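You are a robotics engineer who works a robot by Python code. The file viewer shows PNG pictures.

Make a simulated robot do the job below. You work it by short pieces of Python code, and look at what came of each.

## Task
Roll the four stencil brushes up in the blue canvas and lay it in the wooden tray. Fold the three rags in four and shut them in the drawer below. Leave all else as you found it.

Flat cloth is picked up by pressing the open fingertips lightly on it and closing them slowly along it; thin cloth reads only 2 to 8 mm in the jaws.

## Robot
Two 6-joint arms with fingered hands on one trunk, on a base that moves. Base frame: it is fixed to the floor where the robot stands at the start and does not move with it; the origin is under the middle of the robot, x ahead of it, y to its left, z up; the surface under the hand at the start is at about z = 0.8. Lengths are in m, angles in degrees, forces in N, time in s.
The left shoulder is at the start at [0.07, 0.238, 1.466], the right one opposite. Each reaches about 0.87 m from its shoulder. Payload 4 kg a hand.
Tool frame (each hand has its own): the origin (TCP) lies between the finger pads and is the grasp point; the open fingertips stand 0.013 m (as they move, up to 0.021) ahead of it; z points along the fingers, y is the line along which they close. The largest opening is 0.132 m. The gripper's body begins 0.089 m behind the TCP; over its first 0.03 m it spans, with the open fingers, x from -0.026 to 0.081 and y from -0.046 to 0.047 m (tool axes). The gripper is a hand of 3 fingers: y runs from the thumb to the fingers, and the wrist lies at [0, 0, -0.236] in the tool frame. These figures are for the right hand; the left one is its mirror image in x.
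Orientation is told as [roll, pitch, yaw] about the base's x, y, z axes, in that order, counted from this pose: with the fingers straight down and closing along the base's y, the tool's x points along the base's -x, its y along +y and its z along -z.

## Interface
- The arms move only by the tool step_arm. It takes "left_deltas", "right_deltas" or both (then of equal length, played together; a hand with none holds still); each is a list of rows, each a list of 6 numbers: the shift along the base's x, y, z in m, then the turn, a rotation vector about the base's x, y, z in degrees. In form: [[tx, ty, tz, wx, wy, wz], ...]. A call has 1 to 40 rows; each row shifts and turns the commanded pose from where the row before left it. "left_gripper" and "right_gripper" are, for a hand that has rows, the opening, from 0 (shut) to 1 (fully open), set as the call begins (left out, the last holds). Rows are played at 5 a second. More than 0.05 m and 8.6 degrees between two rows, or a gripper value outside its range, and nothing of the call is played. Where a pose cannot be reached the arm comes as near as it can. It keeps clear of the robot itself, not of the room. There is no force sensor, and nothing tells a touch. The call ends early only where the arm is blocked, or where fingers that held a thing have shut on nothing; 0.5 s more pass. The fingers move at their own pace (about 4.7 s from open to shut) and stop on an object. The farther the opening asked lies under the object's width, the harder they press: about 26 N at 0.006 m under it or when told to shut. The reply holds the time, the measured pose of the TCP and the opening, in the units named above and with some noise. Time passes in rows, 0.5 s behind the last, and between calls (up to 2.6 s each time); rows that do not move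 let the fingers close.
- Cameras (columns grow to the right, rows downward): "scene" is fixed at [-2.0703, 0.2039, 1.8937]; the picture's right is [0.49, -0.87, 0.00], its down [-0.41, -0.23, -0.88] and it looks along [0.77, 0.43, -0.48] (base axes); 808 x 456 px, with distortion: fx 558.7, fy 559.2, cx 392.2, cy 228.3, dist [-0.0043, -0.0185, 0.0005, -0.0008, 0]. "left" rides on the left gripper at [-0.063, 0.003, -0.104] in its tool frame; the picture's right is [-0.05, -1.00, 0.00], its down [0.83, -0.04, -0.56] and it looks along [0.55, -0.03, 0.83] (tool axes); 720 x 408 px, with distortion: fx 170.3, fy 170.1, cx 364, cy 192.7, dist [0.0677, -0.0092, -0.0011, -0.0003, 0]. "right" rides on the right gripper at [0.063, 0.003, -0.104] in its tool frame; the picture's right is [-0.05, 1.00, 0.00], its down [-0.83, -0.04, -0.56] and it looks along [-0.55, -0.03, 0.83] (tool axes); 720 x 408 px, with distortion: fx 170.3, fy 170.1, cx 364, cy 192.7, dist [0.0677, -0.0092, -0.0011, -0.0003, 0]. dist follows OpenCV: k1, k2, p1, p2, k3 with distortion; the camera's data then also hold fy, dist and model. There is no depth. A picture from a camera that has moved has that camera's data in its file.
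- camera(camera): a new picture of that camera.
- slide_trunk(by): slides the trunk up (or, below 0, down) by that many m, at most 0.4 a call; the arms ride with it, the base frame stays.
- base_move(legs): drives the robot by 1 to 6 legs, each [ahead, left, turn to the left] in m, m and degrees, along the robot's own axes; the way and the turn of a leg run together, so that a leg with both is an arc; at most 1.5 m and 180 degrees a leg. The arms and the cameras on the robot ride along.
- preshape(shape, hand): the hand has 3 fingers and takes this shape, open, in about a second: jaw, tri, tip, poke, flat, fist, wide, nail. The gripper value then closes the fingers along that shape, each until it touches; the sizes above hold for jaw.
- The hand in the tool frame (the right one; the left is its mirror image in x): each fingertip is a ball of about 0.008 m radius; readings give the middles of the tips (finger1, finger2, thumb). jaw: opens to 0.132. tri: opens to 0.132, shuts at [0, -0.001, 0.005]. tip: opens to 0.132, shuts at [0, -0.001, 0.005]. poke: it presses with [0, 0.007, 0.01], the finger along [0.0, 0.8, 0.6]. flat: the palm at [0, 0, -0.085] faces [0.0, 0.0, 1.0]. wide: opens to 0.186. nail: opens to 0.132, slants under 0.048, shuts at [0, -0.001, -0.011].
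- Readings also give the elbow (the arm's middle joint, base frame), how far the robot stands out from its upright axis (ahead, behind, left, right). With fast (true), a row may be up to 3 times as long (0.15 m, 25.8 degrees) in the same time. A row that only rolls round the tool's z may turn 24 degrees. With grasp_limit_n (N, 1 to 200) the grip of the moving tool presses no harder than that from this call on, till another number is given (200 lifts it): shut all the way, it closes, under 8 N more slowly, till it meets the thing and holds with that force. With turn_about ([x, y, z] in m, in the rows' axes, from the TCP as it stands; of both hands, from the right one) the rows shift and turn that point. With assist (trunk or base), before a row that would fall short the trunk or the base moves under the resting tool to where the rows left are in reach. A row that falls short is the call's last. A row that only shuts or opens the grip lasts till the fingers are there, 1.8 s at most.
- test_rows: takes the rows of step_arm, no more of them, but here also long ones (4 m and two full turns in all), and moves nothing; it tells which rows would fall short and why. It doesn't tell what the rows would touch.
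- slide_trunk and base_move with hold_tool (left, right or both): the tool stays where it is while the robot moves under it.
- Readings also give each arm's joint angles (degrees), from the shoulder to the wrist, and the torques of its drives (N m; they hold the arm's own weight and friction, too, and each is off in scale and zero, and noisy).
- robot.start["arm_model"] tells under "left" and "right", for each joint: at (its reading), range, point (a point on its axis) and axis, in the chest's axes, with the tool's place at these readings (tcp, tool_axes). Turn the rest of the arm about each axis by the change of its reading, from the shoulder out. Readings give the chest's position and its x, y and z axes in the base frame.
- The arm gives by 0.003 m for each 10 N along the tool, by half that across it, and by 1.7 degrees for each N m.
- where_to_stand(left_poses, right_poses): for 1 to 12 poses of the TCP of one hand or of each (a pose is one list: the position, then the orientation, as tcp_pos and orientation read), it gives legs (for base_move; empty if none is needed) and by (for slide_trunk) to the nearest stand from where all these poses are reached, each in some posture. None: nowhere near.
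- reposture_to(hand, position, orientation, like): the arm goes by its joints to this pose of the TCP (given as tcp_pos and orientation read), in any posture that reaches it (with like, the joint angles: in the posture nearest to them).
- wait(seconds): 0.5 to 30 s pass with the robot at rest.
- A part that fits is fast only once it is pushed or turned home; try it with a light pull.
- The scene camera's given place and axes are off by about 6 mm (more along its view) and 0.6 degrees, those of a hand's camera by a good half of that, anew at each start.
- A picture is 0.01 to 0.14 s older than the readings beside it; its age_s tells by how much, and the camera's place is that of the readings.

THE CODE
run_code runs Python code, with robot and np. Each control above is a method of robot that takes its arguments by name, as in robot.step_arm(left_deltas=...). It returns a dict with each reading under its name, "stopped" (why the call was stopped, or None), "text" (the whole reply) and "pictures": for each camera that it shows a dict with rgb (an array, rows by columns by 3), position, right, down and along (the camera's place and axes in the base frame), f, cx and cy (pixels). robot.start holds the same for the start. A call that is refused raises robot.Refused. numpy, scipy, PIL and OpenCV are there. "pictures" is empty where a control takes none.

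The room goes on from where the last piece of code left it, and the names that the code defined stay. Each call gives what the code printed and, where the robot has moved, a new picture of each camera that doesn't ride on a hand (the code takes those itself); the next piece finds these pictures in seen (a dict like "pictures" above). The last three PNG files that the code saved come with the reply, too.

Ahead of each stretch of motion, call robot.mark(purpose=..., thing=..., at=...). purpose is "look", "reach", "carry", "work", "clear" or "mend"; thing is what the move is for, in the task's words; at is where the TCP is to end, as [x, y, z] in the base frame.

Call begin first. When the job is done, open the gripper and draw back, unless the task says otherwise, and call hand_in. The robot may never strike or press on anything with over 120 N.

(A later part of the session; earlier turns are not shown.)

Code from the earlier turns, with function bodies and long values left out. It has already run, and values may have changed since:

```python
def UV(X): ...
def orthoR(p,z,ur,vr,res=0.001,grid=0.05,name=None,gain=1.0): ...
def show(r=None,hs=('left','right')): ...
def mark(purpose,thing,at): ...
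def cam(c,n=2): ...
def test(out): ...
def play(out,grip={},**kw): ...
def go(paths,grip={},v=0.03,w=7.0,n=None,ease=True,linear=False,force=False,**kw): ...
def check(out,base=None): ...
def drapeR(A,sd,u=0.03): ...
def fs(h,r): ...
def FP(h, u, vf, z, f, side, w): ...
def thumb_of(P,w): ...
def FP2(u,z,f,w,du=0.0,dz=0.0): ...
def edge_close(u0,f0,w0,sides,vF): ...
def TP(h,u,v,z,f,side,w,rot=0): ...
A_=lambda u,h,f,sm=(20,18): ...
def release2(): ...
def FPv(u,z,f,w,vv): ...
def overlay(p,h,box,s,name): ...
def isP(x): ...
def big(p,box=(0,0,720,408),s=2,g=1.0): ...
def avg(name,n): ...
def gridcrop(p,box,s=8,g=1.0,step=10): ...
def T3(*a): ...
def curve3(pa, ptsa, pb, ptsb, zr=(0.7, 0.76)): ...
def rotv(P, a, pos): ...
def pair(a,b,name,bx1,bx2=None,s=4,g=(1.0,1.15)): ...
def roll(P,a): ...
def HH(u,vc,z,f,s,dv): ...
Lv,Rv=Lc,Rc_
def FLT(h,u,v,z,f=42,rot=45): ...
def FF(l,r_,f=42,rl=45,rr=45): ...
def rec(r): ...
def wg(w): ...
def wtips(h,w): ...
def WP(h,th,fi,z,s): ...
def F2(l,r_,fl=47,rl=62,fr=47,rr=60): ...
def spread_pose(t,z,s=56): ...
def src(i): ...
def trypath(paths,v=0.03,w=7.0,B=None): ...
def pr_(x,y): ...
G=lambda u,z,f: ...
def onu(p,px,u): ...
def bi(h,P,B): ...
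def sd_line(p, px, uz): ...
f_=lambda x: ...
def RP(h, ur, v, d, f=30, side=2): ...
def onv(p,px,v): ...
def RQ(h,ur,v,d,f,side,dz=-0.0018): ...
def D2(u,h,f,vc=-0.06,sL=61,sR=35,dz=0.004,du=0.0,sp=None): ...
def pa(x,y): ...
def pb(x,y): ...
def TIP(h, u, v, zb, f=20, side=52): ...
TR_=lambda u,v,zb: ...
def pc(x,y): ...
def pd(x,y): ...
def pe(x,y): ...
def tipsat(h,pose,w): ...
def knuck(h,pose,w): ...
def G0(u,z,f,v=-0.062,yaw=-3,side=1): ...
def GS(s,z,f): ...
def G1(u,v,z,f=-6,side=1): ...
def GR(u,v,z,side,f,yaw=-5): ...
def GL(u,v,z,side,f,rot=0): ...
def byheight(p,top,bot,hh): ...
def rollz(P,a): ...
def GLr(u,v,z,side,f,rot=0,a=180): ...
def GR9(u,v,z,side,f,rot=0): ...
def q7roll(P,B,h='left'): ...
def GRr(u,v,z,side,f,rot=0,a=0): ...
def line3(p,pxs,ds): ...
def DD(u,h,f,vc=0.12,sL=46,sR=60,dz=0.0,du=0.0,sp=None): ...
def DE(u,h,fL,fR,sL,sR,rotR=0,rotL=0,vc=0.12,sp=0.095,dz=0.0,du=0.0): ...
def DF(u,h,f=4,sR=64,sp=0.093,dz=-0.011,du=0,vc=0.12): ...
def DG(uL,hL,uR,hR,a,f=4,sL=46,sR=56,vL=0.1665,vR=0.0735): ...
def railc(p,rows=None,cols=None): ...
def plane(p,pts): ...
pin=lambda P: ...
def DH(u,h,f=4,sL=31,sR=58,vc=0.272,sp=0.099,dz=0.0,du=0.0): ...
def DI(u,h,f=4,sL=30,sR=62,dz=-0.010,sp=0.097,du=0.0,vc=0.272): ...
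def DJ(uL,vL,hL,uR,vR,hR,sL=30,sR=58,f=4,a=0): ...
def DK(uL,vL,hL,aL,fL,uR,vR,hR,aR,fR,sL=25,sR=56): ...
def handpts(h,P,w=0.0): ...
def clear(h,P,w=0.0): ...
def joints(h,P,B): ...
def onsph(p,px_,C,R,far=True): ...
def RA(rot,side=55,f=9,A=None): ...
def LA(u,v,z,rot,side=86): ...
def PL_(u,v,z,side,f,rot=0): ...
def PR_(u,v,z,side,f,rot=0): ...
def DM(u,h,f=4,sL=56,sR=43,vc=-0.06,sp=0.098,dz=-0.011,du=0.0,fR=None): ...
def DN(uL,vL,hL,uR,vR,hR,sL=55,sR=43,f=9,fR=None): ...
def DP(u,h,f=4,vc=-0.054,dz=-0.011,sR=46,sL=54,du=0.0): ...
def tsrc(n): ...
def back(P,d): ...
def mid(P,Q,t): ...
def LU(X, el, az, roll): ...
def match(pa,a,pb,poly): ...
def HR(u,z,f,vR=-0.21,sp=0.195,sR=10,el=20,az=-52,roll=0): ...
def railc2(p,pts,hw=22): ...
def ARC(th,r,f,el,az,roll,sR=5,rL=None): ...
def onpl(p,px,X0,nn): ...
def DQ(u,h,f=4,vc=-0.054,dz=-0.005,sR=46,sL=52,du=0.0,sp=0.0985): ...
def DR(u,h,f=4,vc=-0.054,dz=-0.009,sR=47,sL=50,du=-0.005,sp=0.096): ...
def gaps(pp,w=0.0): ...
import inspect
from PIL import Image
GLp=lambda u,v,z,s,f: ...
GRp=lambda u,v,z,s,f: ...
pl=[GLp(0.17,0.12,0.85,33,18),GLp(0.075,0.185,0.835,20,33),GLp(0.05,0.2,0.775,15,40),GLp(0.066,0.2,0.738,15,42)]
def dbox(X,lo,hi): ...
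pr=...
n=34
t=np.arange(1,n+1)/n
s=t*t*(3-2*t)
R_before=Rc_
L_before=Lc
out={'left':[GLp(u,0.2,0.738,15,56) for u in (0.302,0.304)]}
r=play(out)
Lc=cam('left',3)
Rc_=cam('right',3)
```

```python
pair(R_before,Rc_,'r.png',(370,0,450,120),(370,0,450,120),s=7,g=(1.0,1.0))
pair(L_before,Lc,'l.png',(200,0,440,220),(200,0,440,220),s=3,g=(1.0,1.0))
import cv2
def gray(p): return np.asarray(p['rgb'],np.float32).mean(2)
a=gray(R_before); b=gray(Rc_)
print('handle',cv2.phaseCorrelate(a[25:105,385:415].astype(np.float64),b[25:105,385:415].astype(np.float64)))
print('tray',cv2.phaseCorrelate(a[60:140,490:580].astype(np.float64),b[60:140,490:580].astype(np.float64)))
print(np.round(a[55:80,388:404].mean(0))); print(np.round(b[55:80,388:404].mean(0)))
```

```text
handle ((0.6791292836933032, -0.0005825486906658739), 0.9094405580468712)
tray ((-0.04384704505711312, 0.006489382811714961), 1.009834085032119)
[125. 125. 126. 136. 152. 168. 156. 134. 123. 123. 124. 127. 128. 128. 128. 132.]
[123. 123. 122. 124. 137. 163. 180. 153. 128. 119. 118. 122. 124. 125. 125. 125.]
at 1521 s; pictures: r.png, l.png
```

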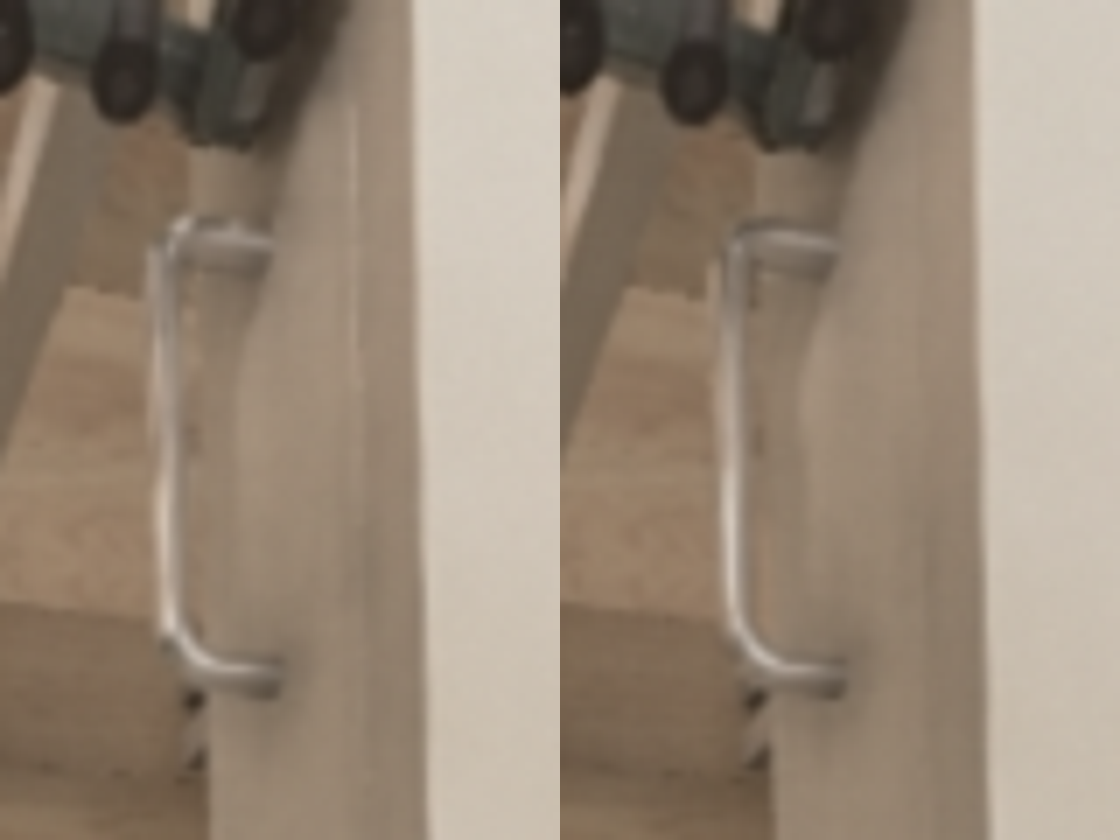

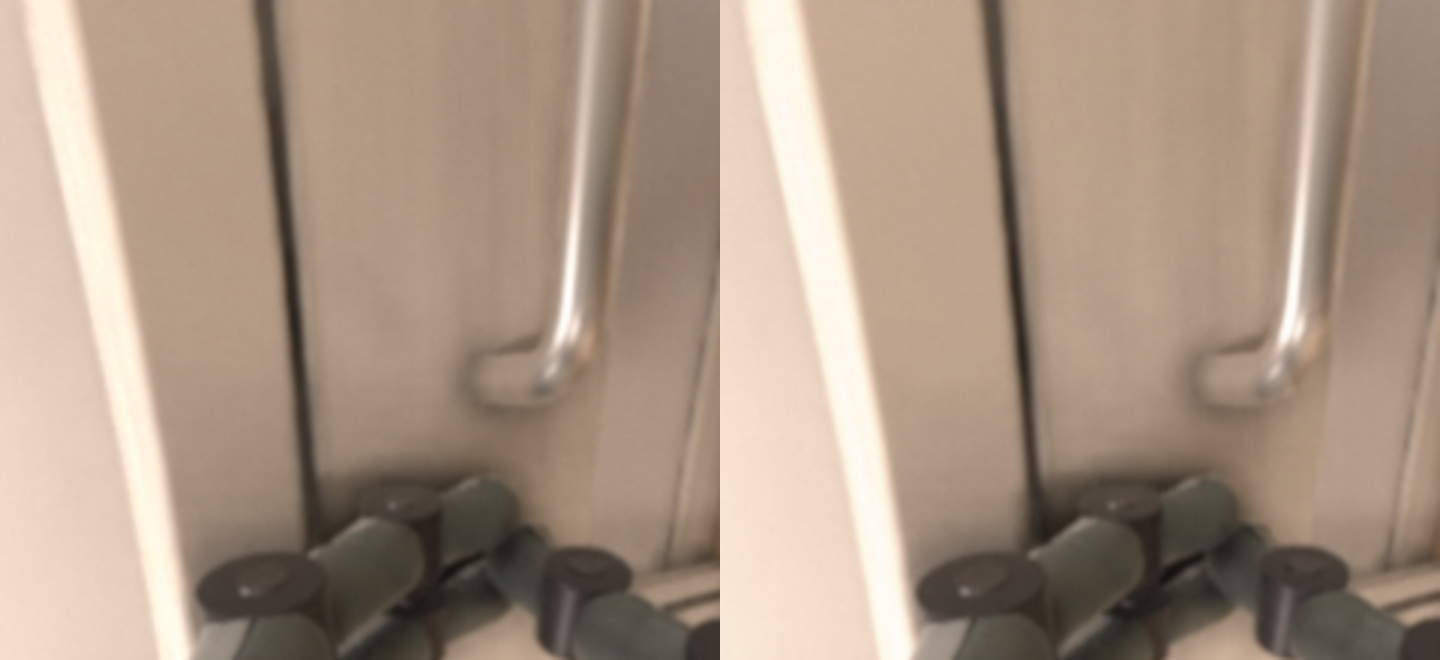

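```python
R_before=Rc_; L_before=Lc
mark('work','drawer',GLp(0.3075,0.2,0.738,15,56)[0])
out={'left':[GLp(u,0.2,0.738,15,56) for u in (0.306,0.3075,0.3075)]}
r=play(out); show(r,['left'])
Lc=cam('left',3); Rc_=cam('right',3)
a=gray(R_before); b=gray(Rc_)
print('handle',cv2.phaseCorrelate(a[25:105,385:415].astype(np.float64),b[25:105,385:415].astype(np.float64)))
pair(L_before,Lc,'l.png',(200,0,440,220),(200,0,440,220),s=3,g=(1.0,1.0))
```

```text
t 1521.7 stopped None base [-0.2545, 0.0152, -8.4] chest z 1.3503
left uvz [0.3045 0.1997 0.738 ] err mm [-3.  -0.3  0. ] rot err [0.2 0.1 0.3] w 0.0 q [-3.4, 6.2, 0.0, 67.4, 66.5, -15.6, -57.9] tq [9.56, 2.88, 0.36, 6.22, 0.25, 0.91, 0.11]
handle ((0.05091889498900315, 0.03216362654061555), 0.9835143802812016)
at 1522 s; pictures: scene, l.png
```

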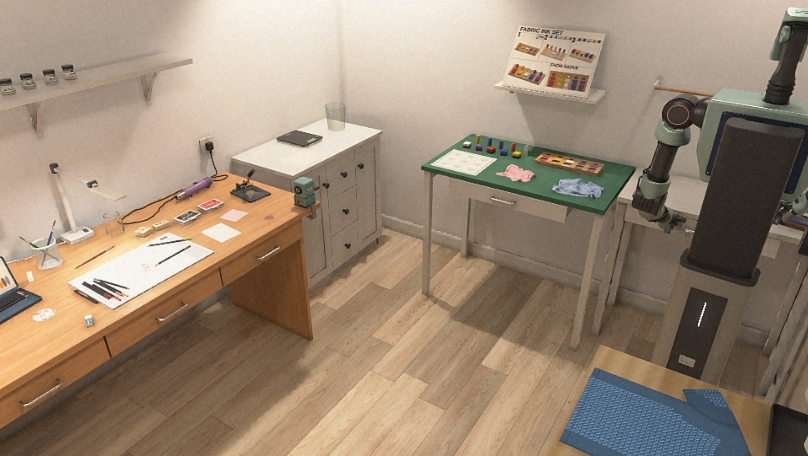

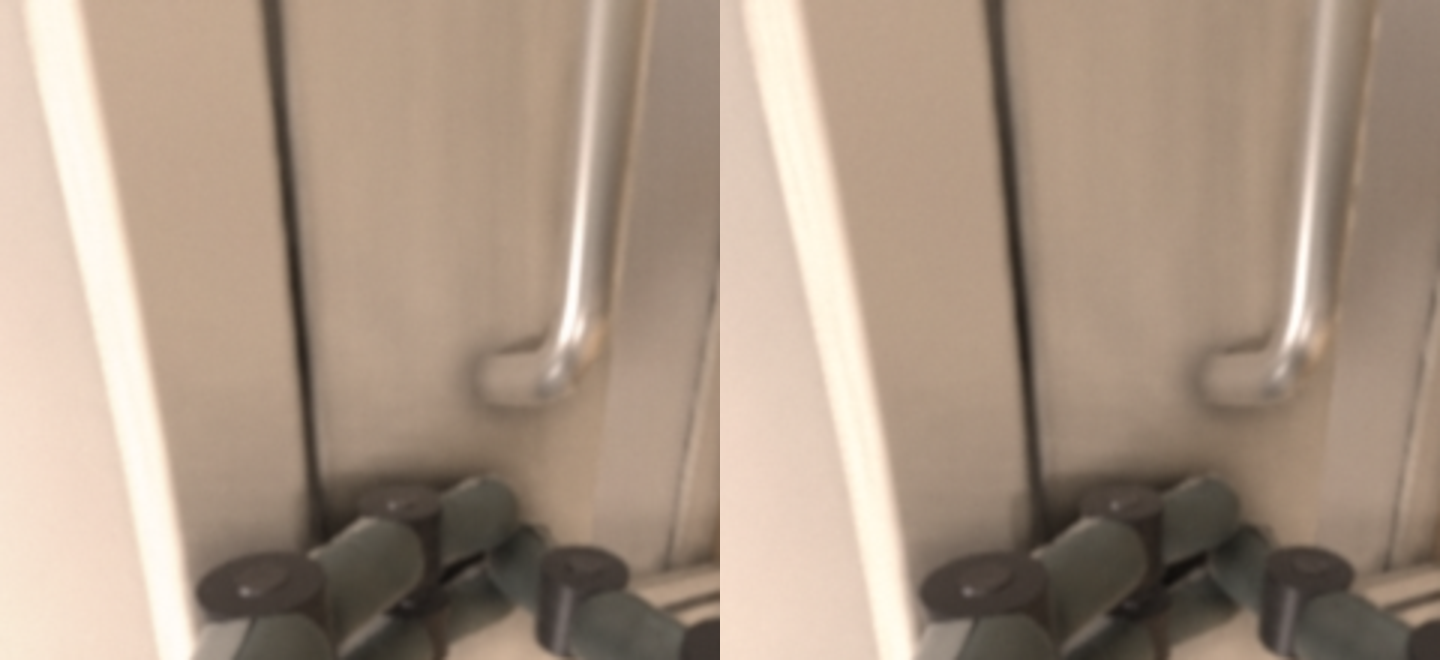

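```python
S=cam('scene',5)
S0=robot.start['pictures']['scene']
pair(S0,S,'a.png',(410,120,650,230),(410,120,650,230),s=4,g=(1.0,1.0))
a=big(S0,(480,150,620,210),10,1.0); b=big(S,(480,150,620,210),10,1.0)
im=Image.new('RGB',(a.width,a.height*2)); im.paste(a,(0,0)); im.paste(b,(0,a.height)); im.save('b.png')
d=np.abs(np.asarray(S0['rgb'],float)-np.asarray(S['rgb'],float)).max(2)
Image.fromarray(np.clip(d*3,0,255).astype(np.uint8)).resize((1616,912)).save('d.png')
```

```text
at 1522 s; pictures: a.png, b.png, d.png
```

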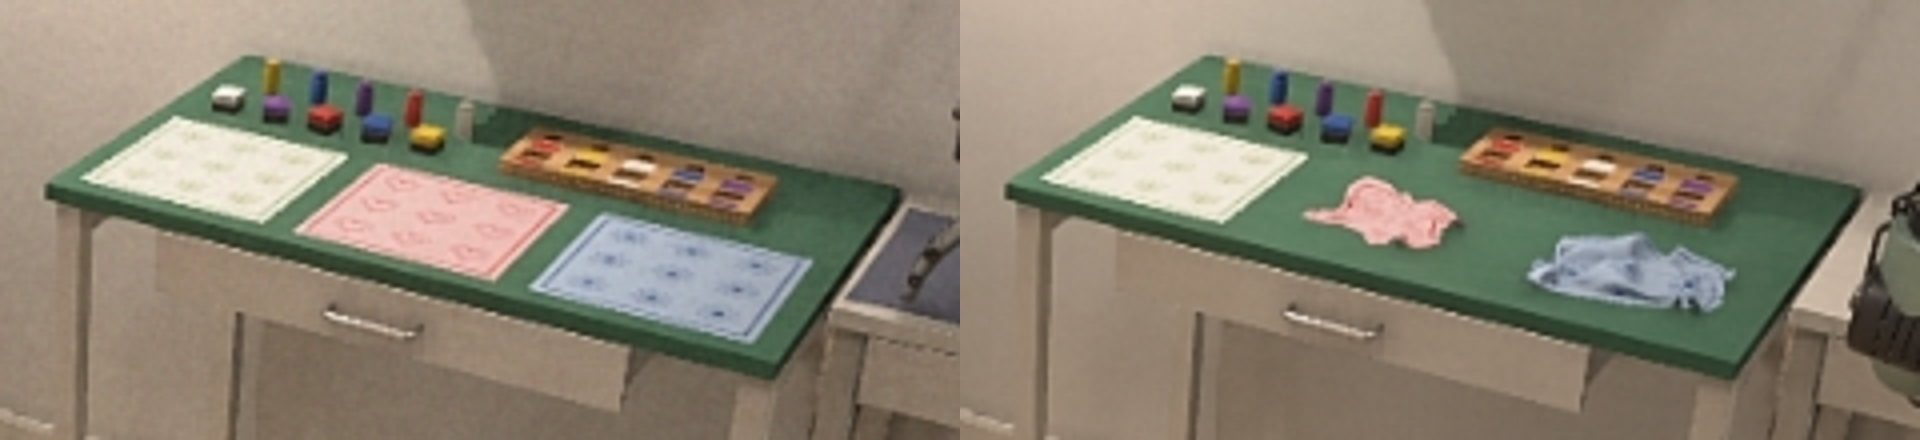

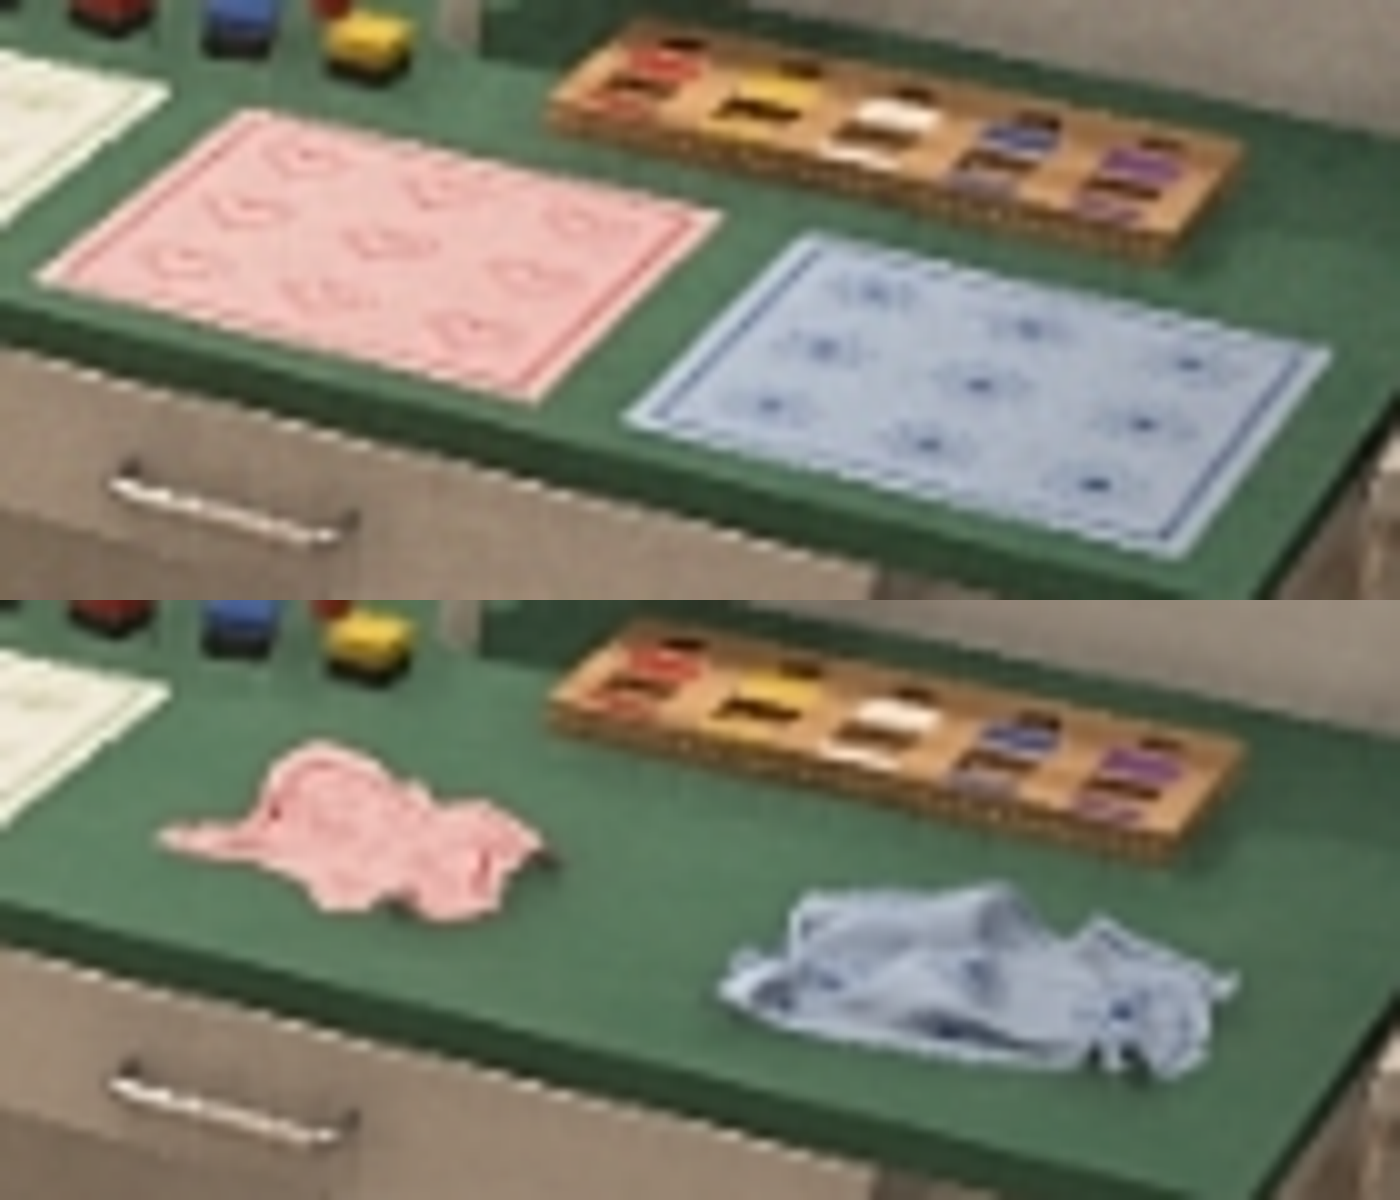

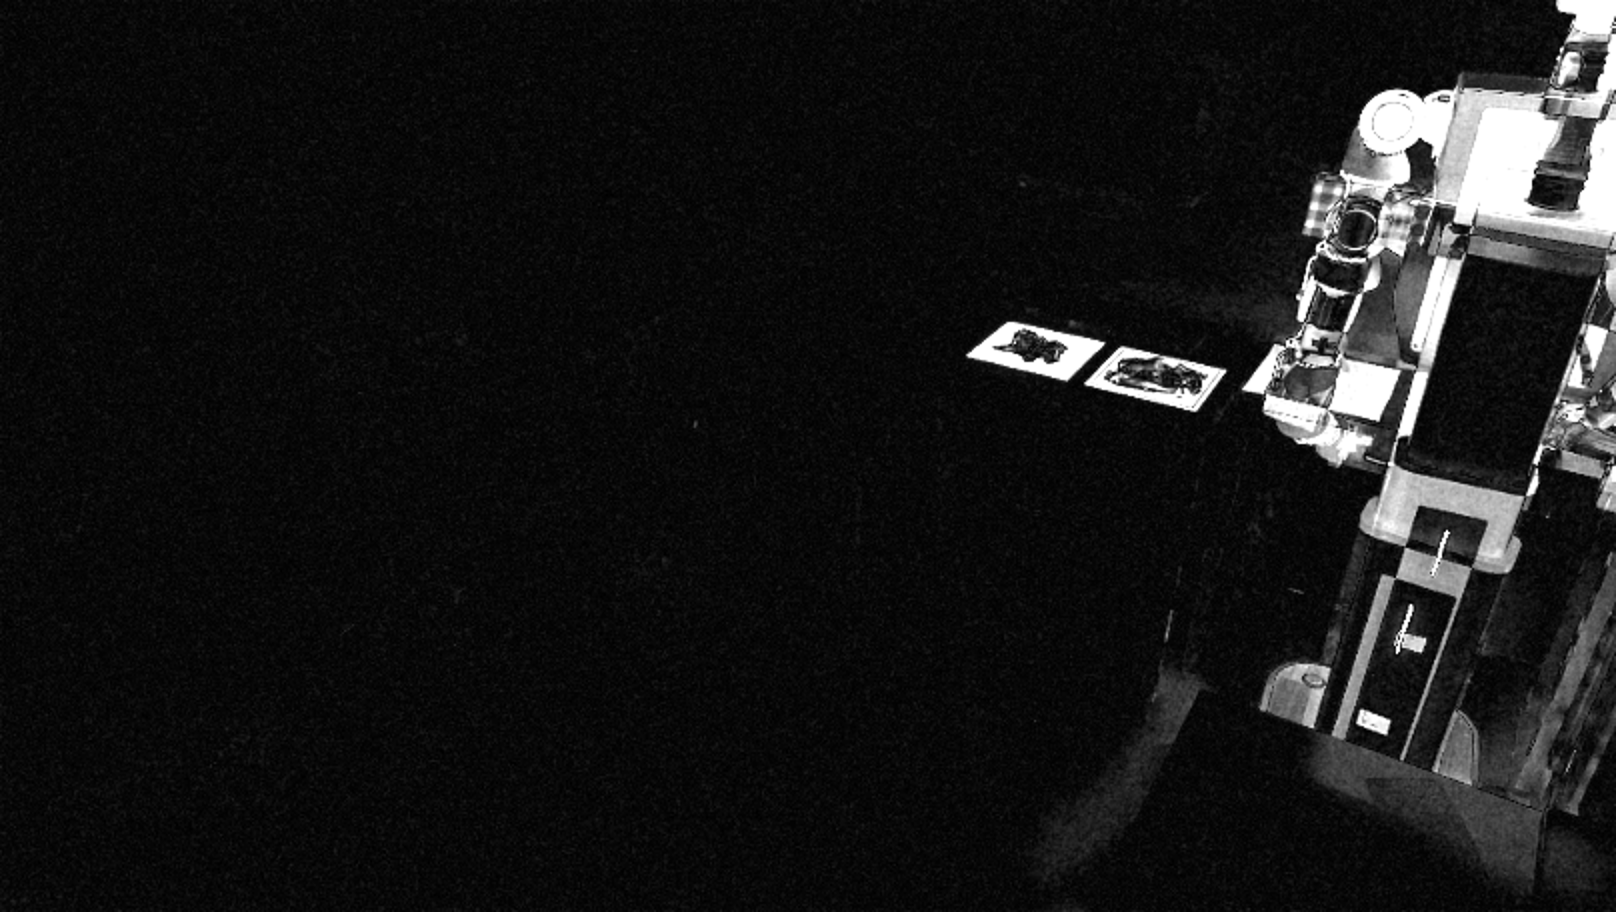

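```python
import re
hits=[]
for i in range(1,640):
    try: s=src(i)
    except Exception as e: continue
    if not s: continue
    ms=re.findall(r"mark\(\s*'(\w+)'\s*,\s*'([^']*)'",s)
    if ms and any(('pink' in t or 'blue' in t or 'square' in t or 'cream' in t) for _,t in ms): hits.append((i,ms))
for h in hits: print(h)
```

```text
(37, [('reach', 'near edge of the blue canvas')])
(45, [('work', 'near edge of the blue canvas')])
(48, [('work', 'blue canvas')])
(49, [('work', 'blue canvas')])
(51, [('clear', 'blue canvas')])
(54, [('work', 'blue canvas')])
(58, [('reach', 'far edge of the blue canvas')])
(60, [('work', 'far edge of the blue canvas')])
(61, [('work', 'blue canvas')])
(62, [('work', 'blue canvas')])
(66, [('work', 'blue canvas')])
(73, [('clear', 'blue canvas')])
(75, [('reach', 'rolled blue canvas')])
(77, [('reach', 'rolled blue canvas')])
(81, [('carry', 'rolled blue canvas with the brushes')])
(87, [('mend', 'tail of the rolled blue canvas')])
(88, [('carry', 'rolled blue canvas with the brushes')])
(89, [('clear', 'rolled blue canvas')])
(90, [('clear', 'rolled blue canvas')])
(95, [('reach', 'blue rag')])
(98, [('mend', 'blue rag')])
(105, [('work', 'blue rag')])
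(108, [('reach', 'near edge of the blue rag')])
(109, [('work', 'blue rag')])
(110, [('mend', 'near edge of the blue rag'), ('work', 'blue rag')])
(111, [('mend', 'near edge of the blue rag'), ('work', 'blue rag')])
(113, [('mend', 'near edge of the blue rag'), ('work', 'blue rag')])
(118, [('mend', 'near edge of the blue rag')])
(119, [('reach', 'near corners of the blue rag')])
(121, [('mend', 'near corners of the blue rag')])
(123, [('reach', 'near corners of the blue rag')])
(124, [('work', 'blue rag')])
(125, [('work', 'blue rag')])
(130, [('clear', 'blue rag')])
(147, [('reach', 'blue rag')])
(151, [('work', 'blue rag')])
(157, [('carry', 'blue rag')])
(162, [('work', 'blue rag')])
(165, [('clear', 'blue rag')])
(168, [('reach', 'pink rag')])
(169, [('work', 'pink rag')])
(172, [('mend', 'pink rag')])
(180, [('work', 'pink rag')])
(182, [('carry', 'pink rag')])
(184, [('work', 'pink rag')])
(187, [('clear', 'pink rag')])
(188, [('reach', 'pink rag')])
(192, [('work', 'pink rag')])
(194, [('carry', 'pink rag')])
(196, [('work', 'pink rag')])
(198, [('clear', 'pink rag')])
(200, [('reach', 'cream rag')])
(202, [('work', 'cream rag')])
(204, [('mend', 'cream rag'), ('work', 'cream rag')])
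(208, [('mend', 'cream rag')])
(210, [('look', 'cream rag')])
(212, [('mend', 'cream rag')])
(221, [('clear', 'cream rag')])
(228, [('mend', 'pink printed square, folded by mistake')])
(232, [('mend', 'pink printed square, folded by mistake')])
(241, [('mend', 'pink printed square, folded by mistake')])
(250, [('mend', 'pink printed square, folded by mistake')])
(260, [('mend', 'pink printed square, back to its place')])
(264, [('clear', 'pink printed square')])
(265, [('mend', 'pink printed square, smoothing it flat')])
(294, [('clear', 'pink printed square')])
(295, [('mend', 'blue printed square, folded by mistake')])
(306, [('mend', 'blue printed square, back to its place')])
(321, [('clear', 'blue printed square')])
at 1522 s; pictures: none, as the robot has not moved
```

```python
import os
for k in ['Lv','Rv','Rv1','La1','La2','Ra1','Ra2','R0p','Rq','SA','SB','LB','Lbad']:
    p=globals()[k]; print(k,np.round(UV(np.array(p['position'])),3))
a=orthoR(Lv,0.805,(0.14,0.48),(0.74,1.07),0.0005,0.02,None,1.0); b=orthoR(Rv,0.805,(0.14,0.48),(0.74,1.07),0.0005,0.02,None,1.15)
Image.fromarray(np.hstack([np.array(a),np.array(b)])).save('a.png')
a=orthoR(S0,0.802,(0.14,0.48),(0.44,1.07),0.0008,0.02,None,1.0); b=orthoR(S,0.806,(0.14,0.48),(0.44,1.07),0.0008,0.02,None,1.0)
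Image.fromarray(np.vstack([np.array(a),np.array(b)])).save('b.png')
```

```text
Lv [0.227 1.017 1.042]
Rv [0.229 0.796 1.043]
Rv1 [-0.054  0.943  0.987]
La1 [0.274 0.031 1.07 ]
La2 [0.032 0.982 0.95 ]
Ra1 [ 0.284 -0.136  1.054]
Ra2 [-0.008  0.712  0.822]
R0p [ 0.166 -0.136  0.978]
Rq [-0.032  0.891  0.856]
SA [-2.08   0.048  1.894]
SB [-2.08   0.048  1.894]
LB [0.24  1.279 0.996]
Lbad [0.02  0.995 0.84 ]
at 1522 s; pictures: a.png, b.png
```

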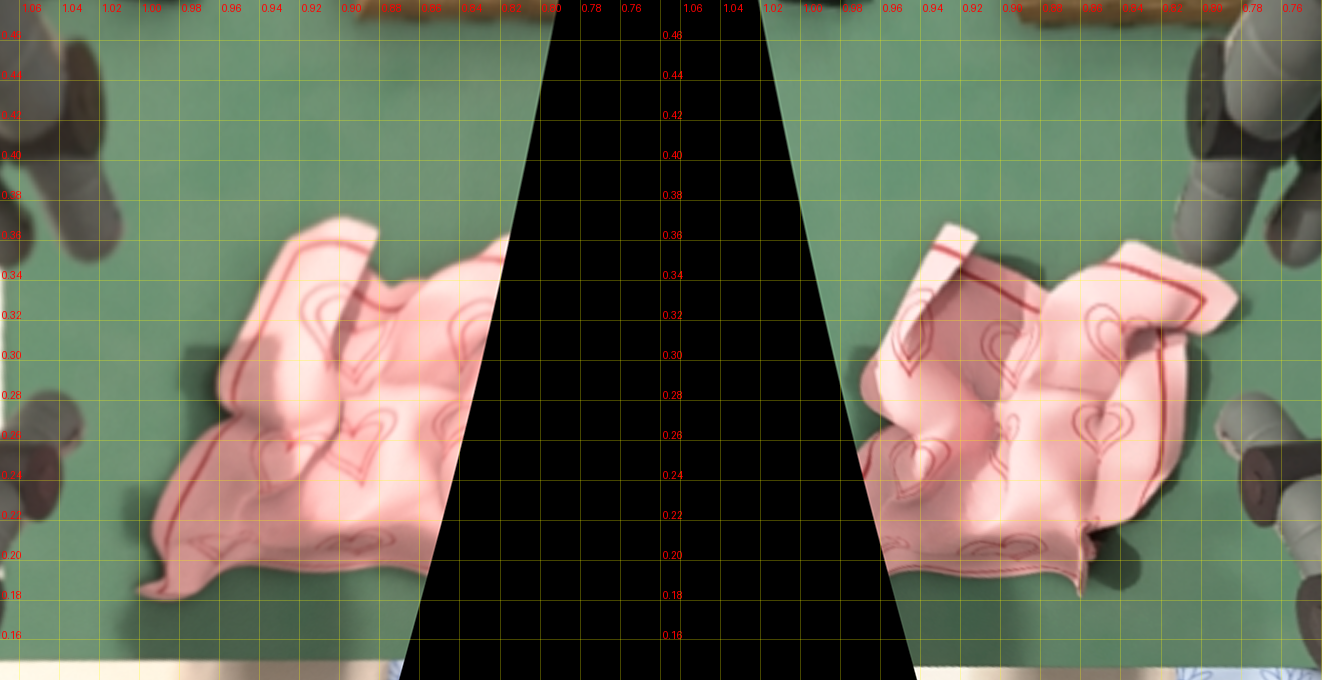

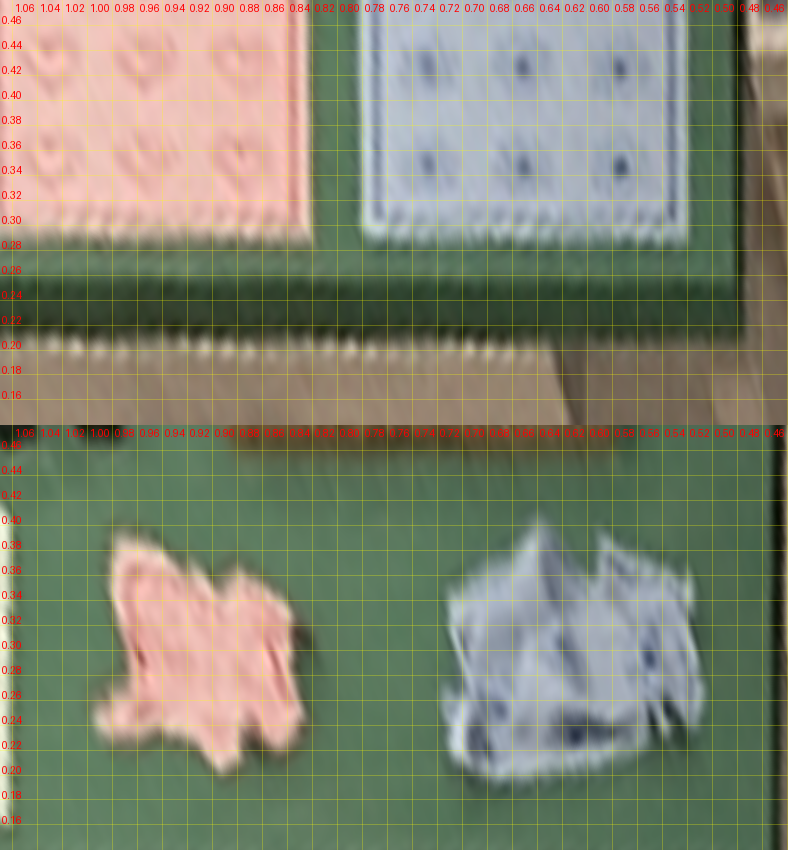

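```python
fs=sorted(os.listdir('pics')); print(len(fs)); print(fs[:10],fs[-10:])
```

```text
7828
['000_left.json', '000_left.png', '000_right.json', '000_right.png', '000_scene.json', '000_scene.png', '001_scene.json', '001_scene.png', '002_scene.json', '002_scene.png'] ['995_scene.json', '995_scene.png', '996_scene.json', '996_scene.png', '997_scene.json', '997_scene.png', '998_scene.json', '998_scene.png', '999_scene.json', '999_scene.png']
at 1522 s; pictures: none, as the robot has not moved
```

```python
import json
print(open('pics/995_scene.json').read()[:600])
rows=[]
for f in fs:
    if f.endswith('.json'):
        k=int(f.split('_')[0]); nm=f.split('_')[1][:-5]
        j=json.load(open('pics/'+f)); rows.append((k,nm,j))
rows.sort(key=lambda x:x[0])
print(len(rows),rows[-1][0],rows[5][2].keys())
```

```text
{"position": [-2.0703, 0.2039, 1.8937], "right": [0.4883, -0.8727, 0.0], "down": [-0.4148, -0.2321, -0.8798], "along": [0.7678, 0.4296, -0.4754], "f": 558.7, "cx": 392.2, "cy": 228.3, "fy": 559.2, "dist": [-0.0043, -0.0185, 0.0005, -0.0008, 0], "model": "radial", "age_s": 0.1}
3914 4938 dict_keys(['position', 'right', 'down', 'along', 'f', 'cx', 'cy', 'fy', 'dist', 'model', 'age_s'])
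at 1522 s; pictures: none, as the robot has not moved
```

```python
def ld(k,nm): 
    for f in ('pics/%03d_%s.png'%(k,nm),):
        return np.asarray(Image.open(f).convert('RGB'))
ar=[]
for k,nm,j in rows:
    if nm=='scene' and (k%3==0):
        im=ld(k,nm)[150:205,480:625].astype(int)
        pk=((im[...,0]-im[...,1])>30)&(im[...,0]>170)&(im[...,2]>130)
        bl=((im[...,2]-im[...,0])>8)&(im[...,2]>140)
        ar.append((k,int(pk[:,:78].sum()),int(bl[:,60:].sum())))
prev=None
for a in ar:
    if prev is None or abs(a[1]-prev[1])>25 or abs(a[2]-prev[2])>40: print(a,end=' '); prev=a
print(); print(ar[-1])
# hand pictures over the pink square
hk=[(k,nm,np.round(UV(np.array(j['position'])),2).tolist()) for k,nm,j in rows if nm=='right' and 0.7<UV(np.array(j['position']))[1]<0.95 and UV(np.array(j['position']))[0]>0.1]
prev=None
for h in hk:
    if h[2]!=prev: print(h[0],h[2],end='; '); prev=h[2]
```

```text
(0, 1028, 1288) (39, 1019, 1042) (288, 1017, 1140) (303, 1024, 1264) (516, 998, 1228) (672, 160, 558) (744, 161, 505) (774, 158, 425) (828, 10, 598) (837, 0, 541) (942, 0, 499) (993, 31, 0) (1008, 138, 370) (1023, 94, 76) (1038, 30, 37) (1056, 14, 426) (1098, 127, 423) (1155, 120, 342) (1164, 133, 4) (1197, 765, 0) (1203, 340, 73) (1212, 147, 0) (1221, 625, 0) (1233, 531, 0) (1245, 64, 0) (1254, 193, 0) (1287, 302, 0) (1329, 1, 0) (1425, 43, 0) (1452, 81, 0) (1818, 5, 0) (2250, 66, 0) (2280, 164, 0) (2316, 122, 0) (2403, 91, 0) (2427, 147, 0) (2502, 233, 0) (2556, 12, 0) (2631, 301, 10) (2655, 0, 1) (2769, 0, 140) (2787, 1, 448) (2871, 303, 549) (3039, 298, 499) (3066, 297, 446) (3078, 300, 545) (3558, 300, 500) (3651, 297, 549) (3774, 299, 459) (3795, 297, 504) (3864, 296, 382) (3957, 300, 551) 
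(4938, 302, 553)
2201 [0.36, 0.83, 1.13]; 2244 [0.13, 0.83, 0.91]; 2261 [0.12, 0.82, 0.91]; 2273 [0.23, 0.8, 1.04]; 2307 [0.13, 0.81, 0.88]; 2313 [0.14, 0.78, 0.89]; 2374 [0.14, 0.77, 0.89]; 2382 [0.22, 0.78, 1.03]; 2399 [0.29, 0.84, 0.99]; 2413 [0.29, 0.84, 0.94]; 2424 [0.27, 0.84, 0.99]; 2435 [0.26, 0.82, 0.88]; 2446 [0.21, 0.77, 1.01]; 2459 [0.14, 0.83, 0.87]; 2472 [0.29, 0.8, 1.03]; 2488 [0.29, 0.81, 0.93]; 2499 [0.29, 0.8, 0.93]; 2520 [0.29, 0.79, 0.99]; 2623 [0.12, 0.71, 1.1];
at 1522 s; pictures: none, as the robot has not moved
```

```python
from PIL import ImageDraw
byk={k:(nm,j) for k,nm,j in rows}
def pic(k):
    nm,j=byk[k]; p=dict(j); p['rgb']=ld(k,nm)
    for a in ('position','right','down','along'): p[a]=np.array(p[a])
    return p
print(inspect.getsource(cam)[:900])
ks=[2273,2307,2374,2382,2399,2413,2424,2435,2446,2459,2472,2488,2499,2520]
ims=[]
for k in ks:
    p=pic(k)
    im=orthoR(p,0.806,(0.14,0.46),(0.74,1.06),0.001,0.04,None,1.1); im=im.convert('RGB'); ImageDraw.Draw(im).text((130,300),str(k),fill=(255,255,255)); ims.append(im)
w,h=ims[0].size; M=Image.new('RGB',(w*5,h*3))
for i,im in enumerate(ims): M.paste(im,((i%5)*w,(i//5)*h))
M.save('a.png')
```

```text
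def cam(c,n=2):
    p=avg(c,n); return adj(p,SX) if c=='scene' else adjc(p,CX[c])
at 1522 s; pictures: a.png
```

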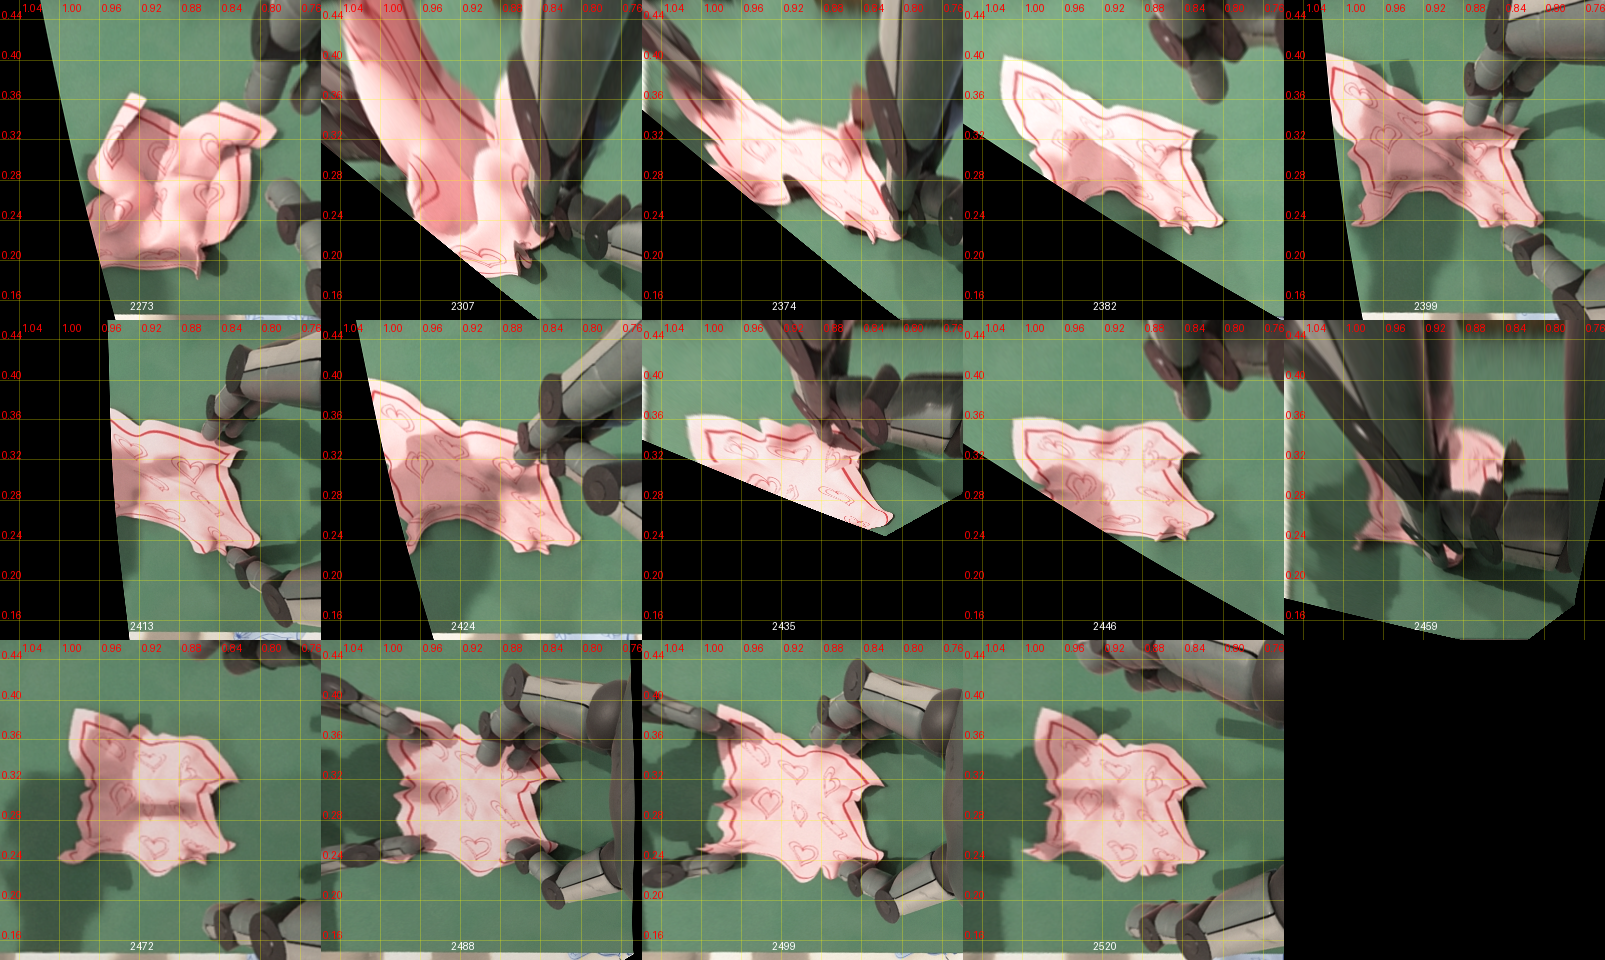

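```python
pl=[GLp(0.265,0.2,0.741,15,55),GLp(0.195,0.205,0.80,20,43),GLp(0.165,0.215,0.90,28,25)]
pr=[GRp(0.166,-0.125,0.923,33,17),GRp(0.158,-0.125,0.928,32,19),GRp(0.15,-0.125,0.935,30,22)]
mark('clear','drawer',pl[-1][0])
r=go({'left':pl,'right':pr},{'left':0.132,'right':0.132},v=0.02,w=4.0,n=22)
Lc=cam('left',4); Rc_=cam('right',4)
big(Lc,(0,0,720,408),2,1.0).save('l.png')
big(Rc_,(0,0,720,408),2,1.0).save('r.png')
S=cam('scene',5); big(S,(560,60,808,300),4,1.1).save('s.png')
```

```text
check left rows 22 min margin 16.0 at 0 worst err 0.0001 q end [-23.  37.   0. 120.  54. -60.  10.]
check right rows 22 min margin 4.3 at 21 worst err 0.0001 q end [-11.  -7.   0. 123.  25. -94.  -7.]
t 1526.6 stopped None base [-0.2544, 0.0152, -8.4] chest z 1.3503
left uvz [0.1658 0.2151 0.8994] err mm [ 0.8  0.1 -0.6] rot err [ 0.2 -0.1  0.3] w 0.1316 q [-22.2, 36.5, 0.0, 119.9, 53.2, -61.0, 10.4] tq [2.56, 7.18, 0.34, 4.71, 0.4, 0.45, 0.04]
right uvz [ 0.1513 -0.1255  0.9338] err mm [ 1.3 -0.5 -1.2] rot err [-0.1  0.1 -0.2] w 0.1302 q [-10.3, -7.0, 0.0, 122.9, 25.2, -94.1, -6.2] tq [5.35, -1.93, -0.22, 6.54, 0.5, 0.27, 0.01]
at 1527 s; pictures: scene, l.png, r.png, s.png
```

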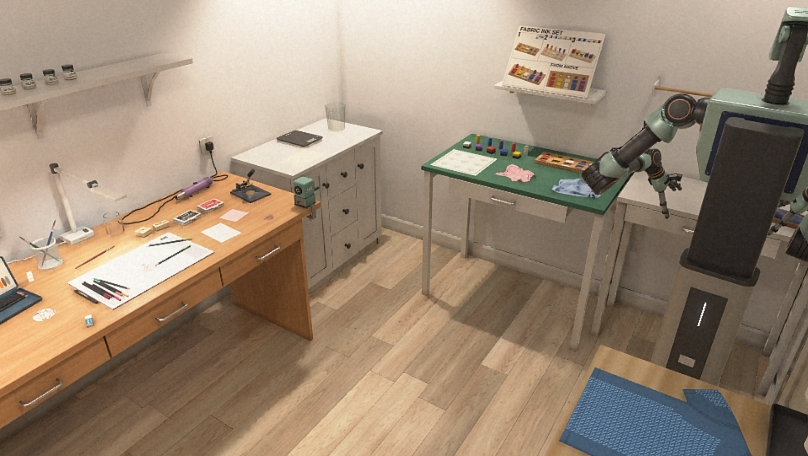

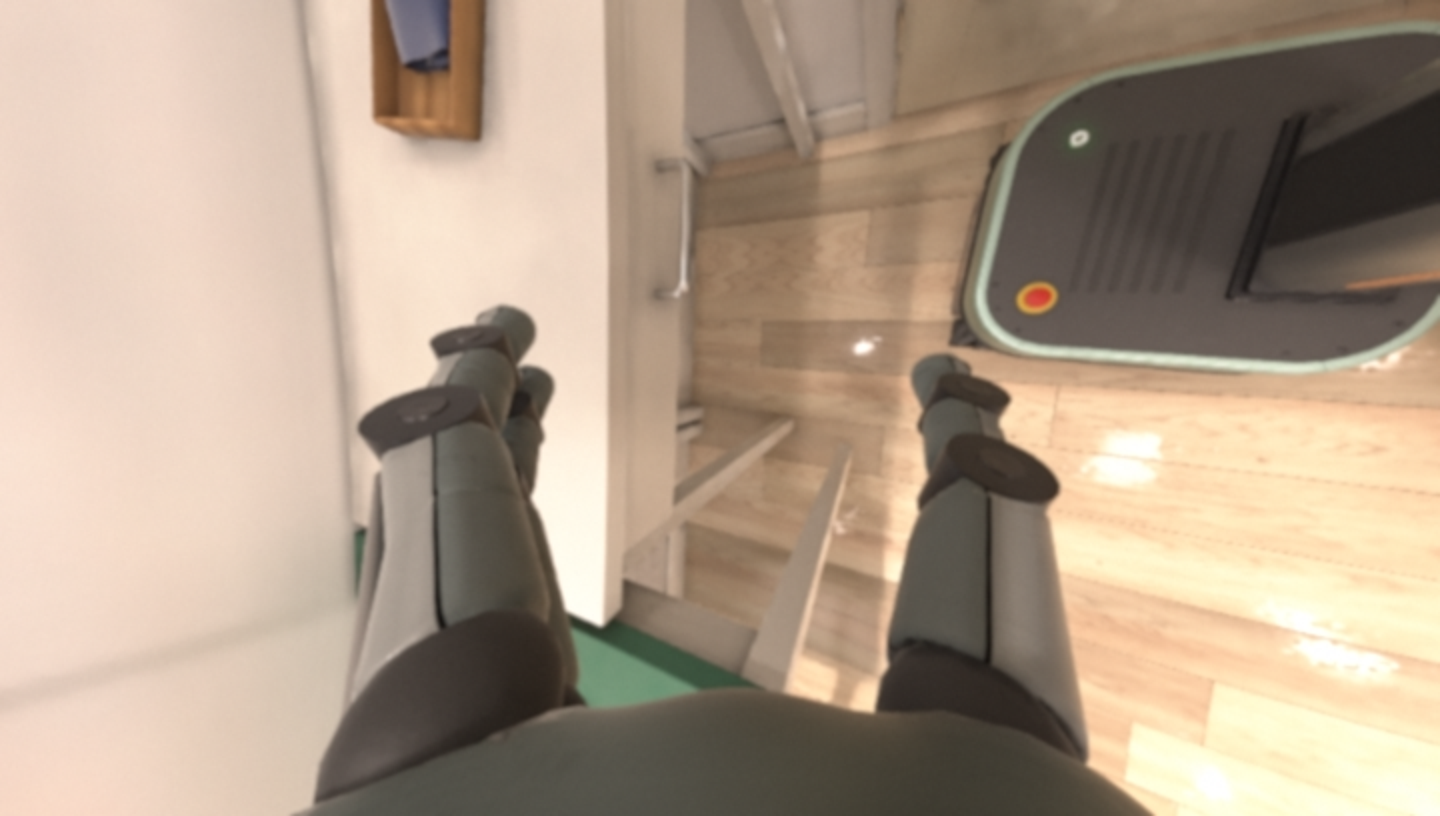

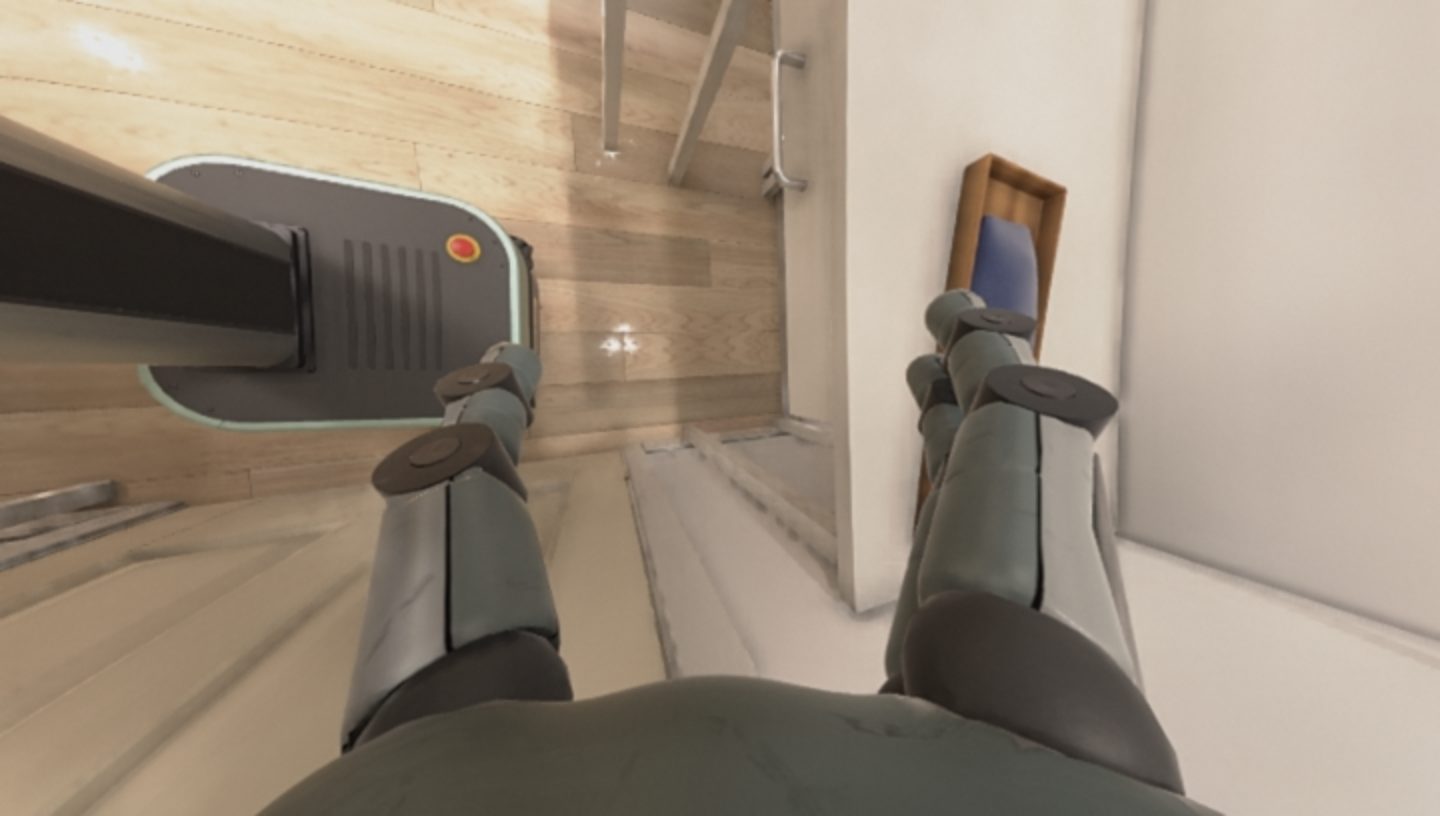

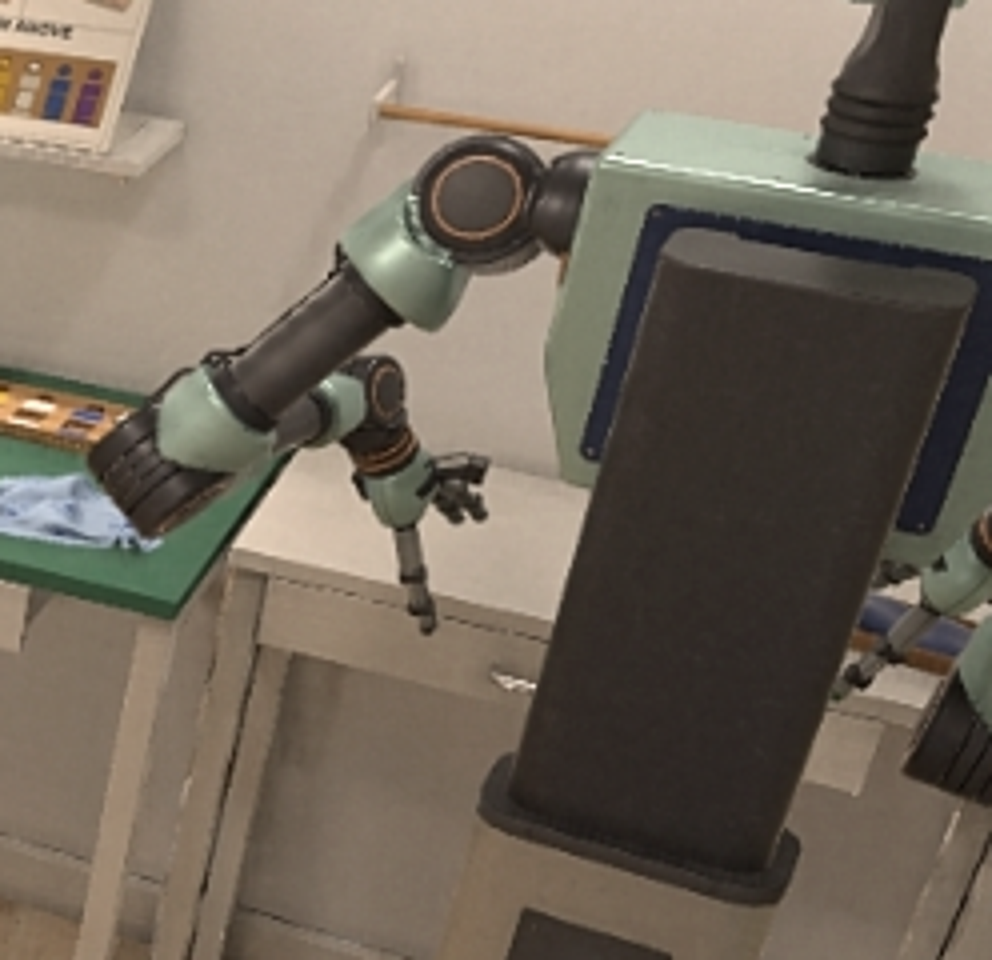

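Request:
hand_in()

```text
Handed in.
```

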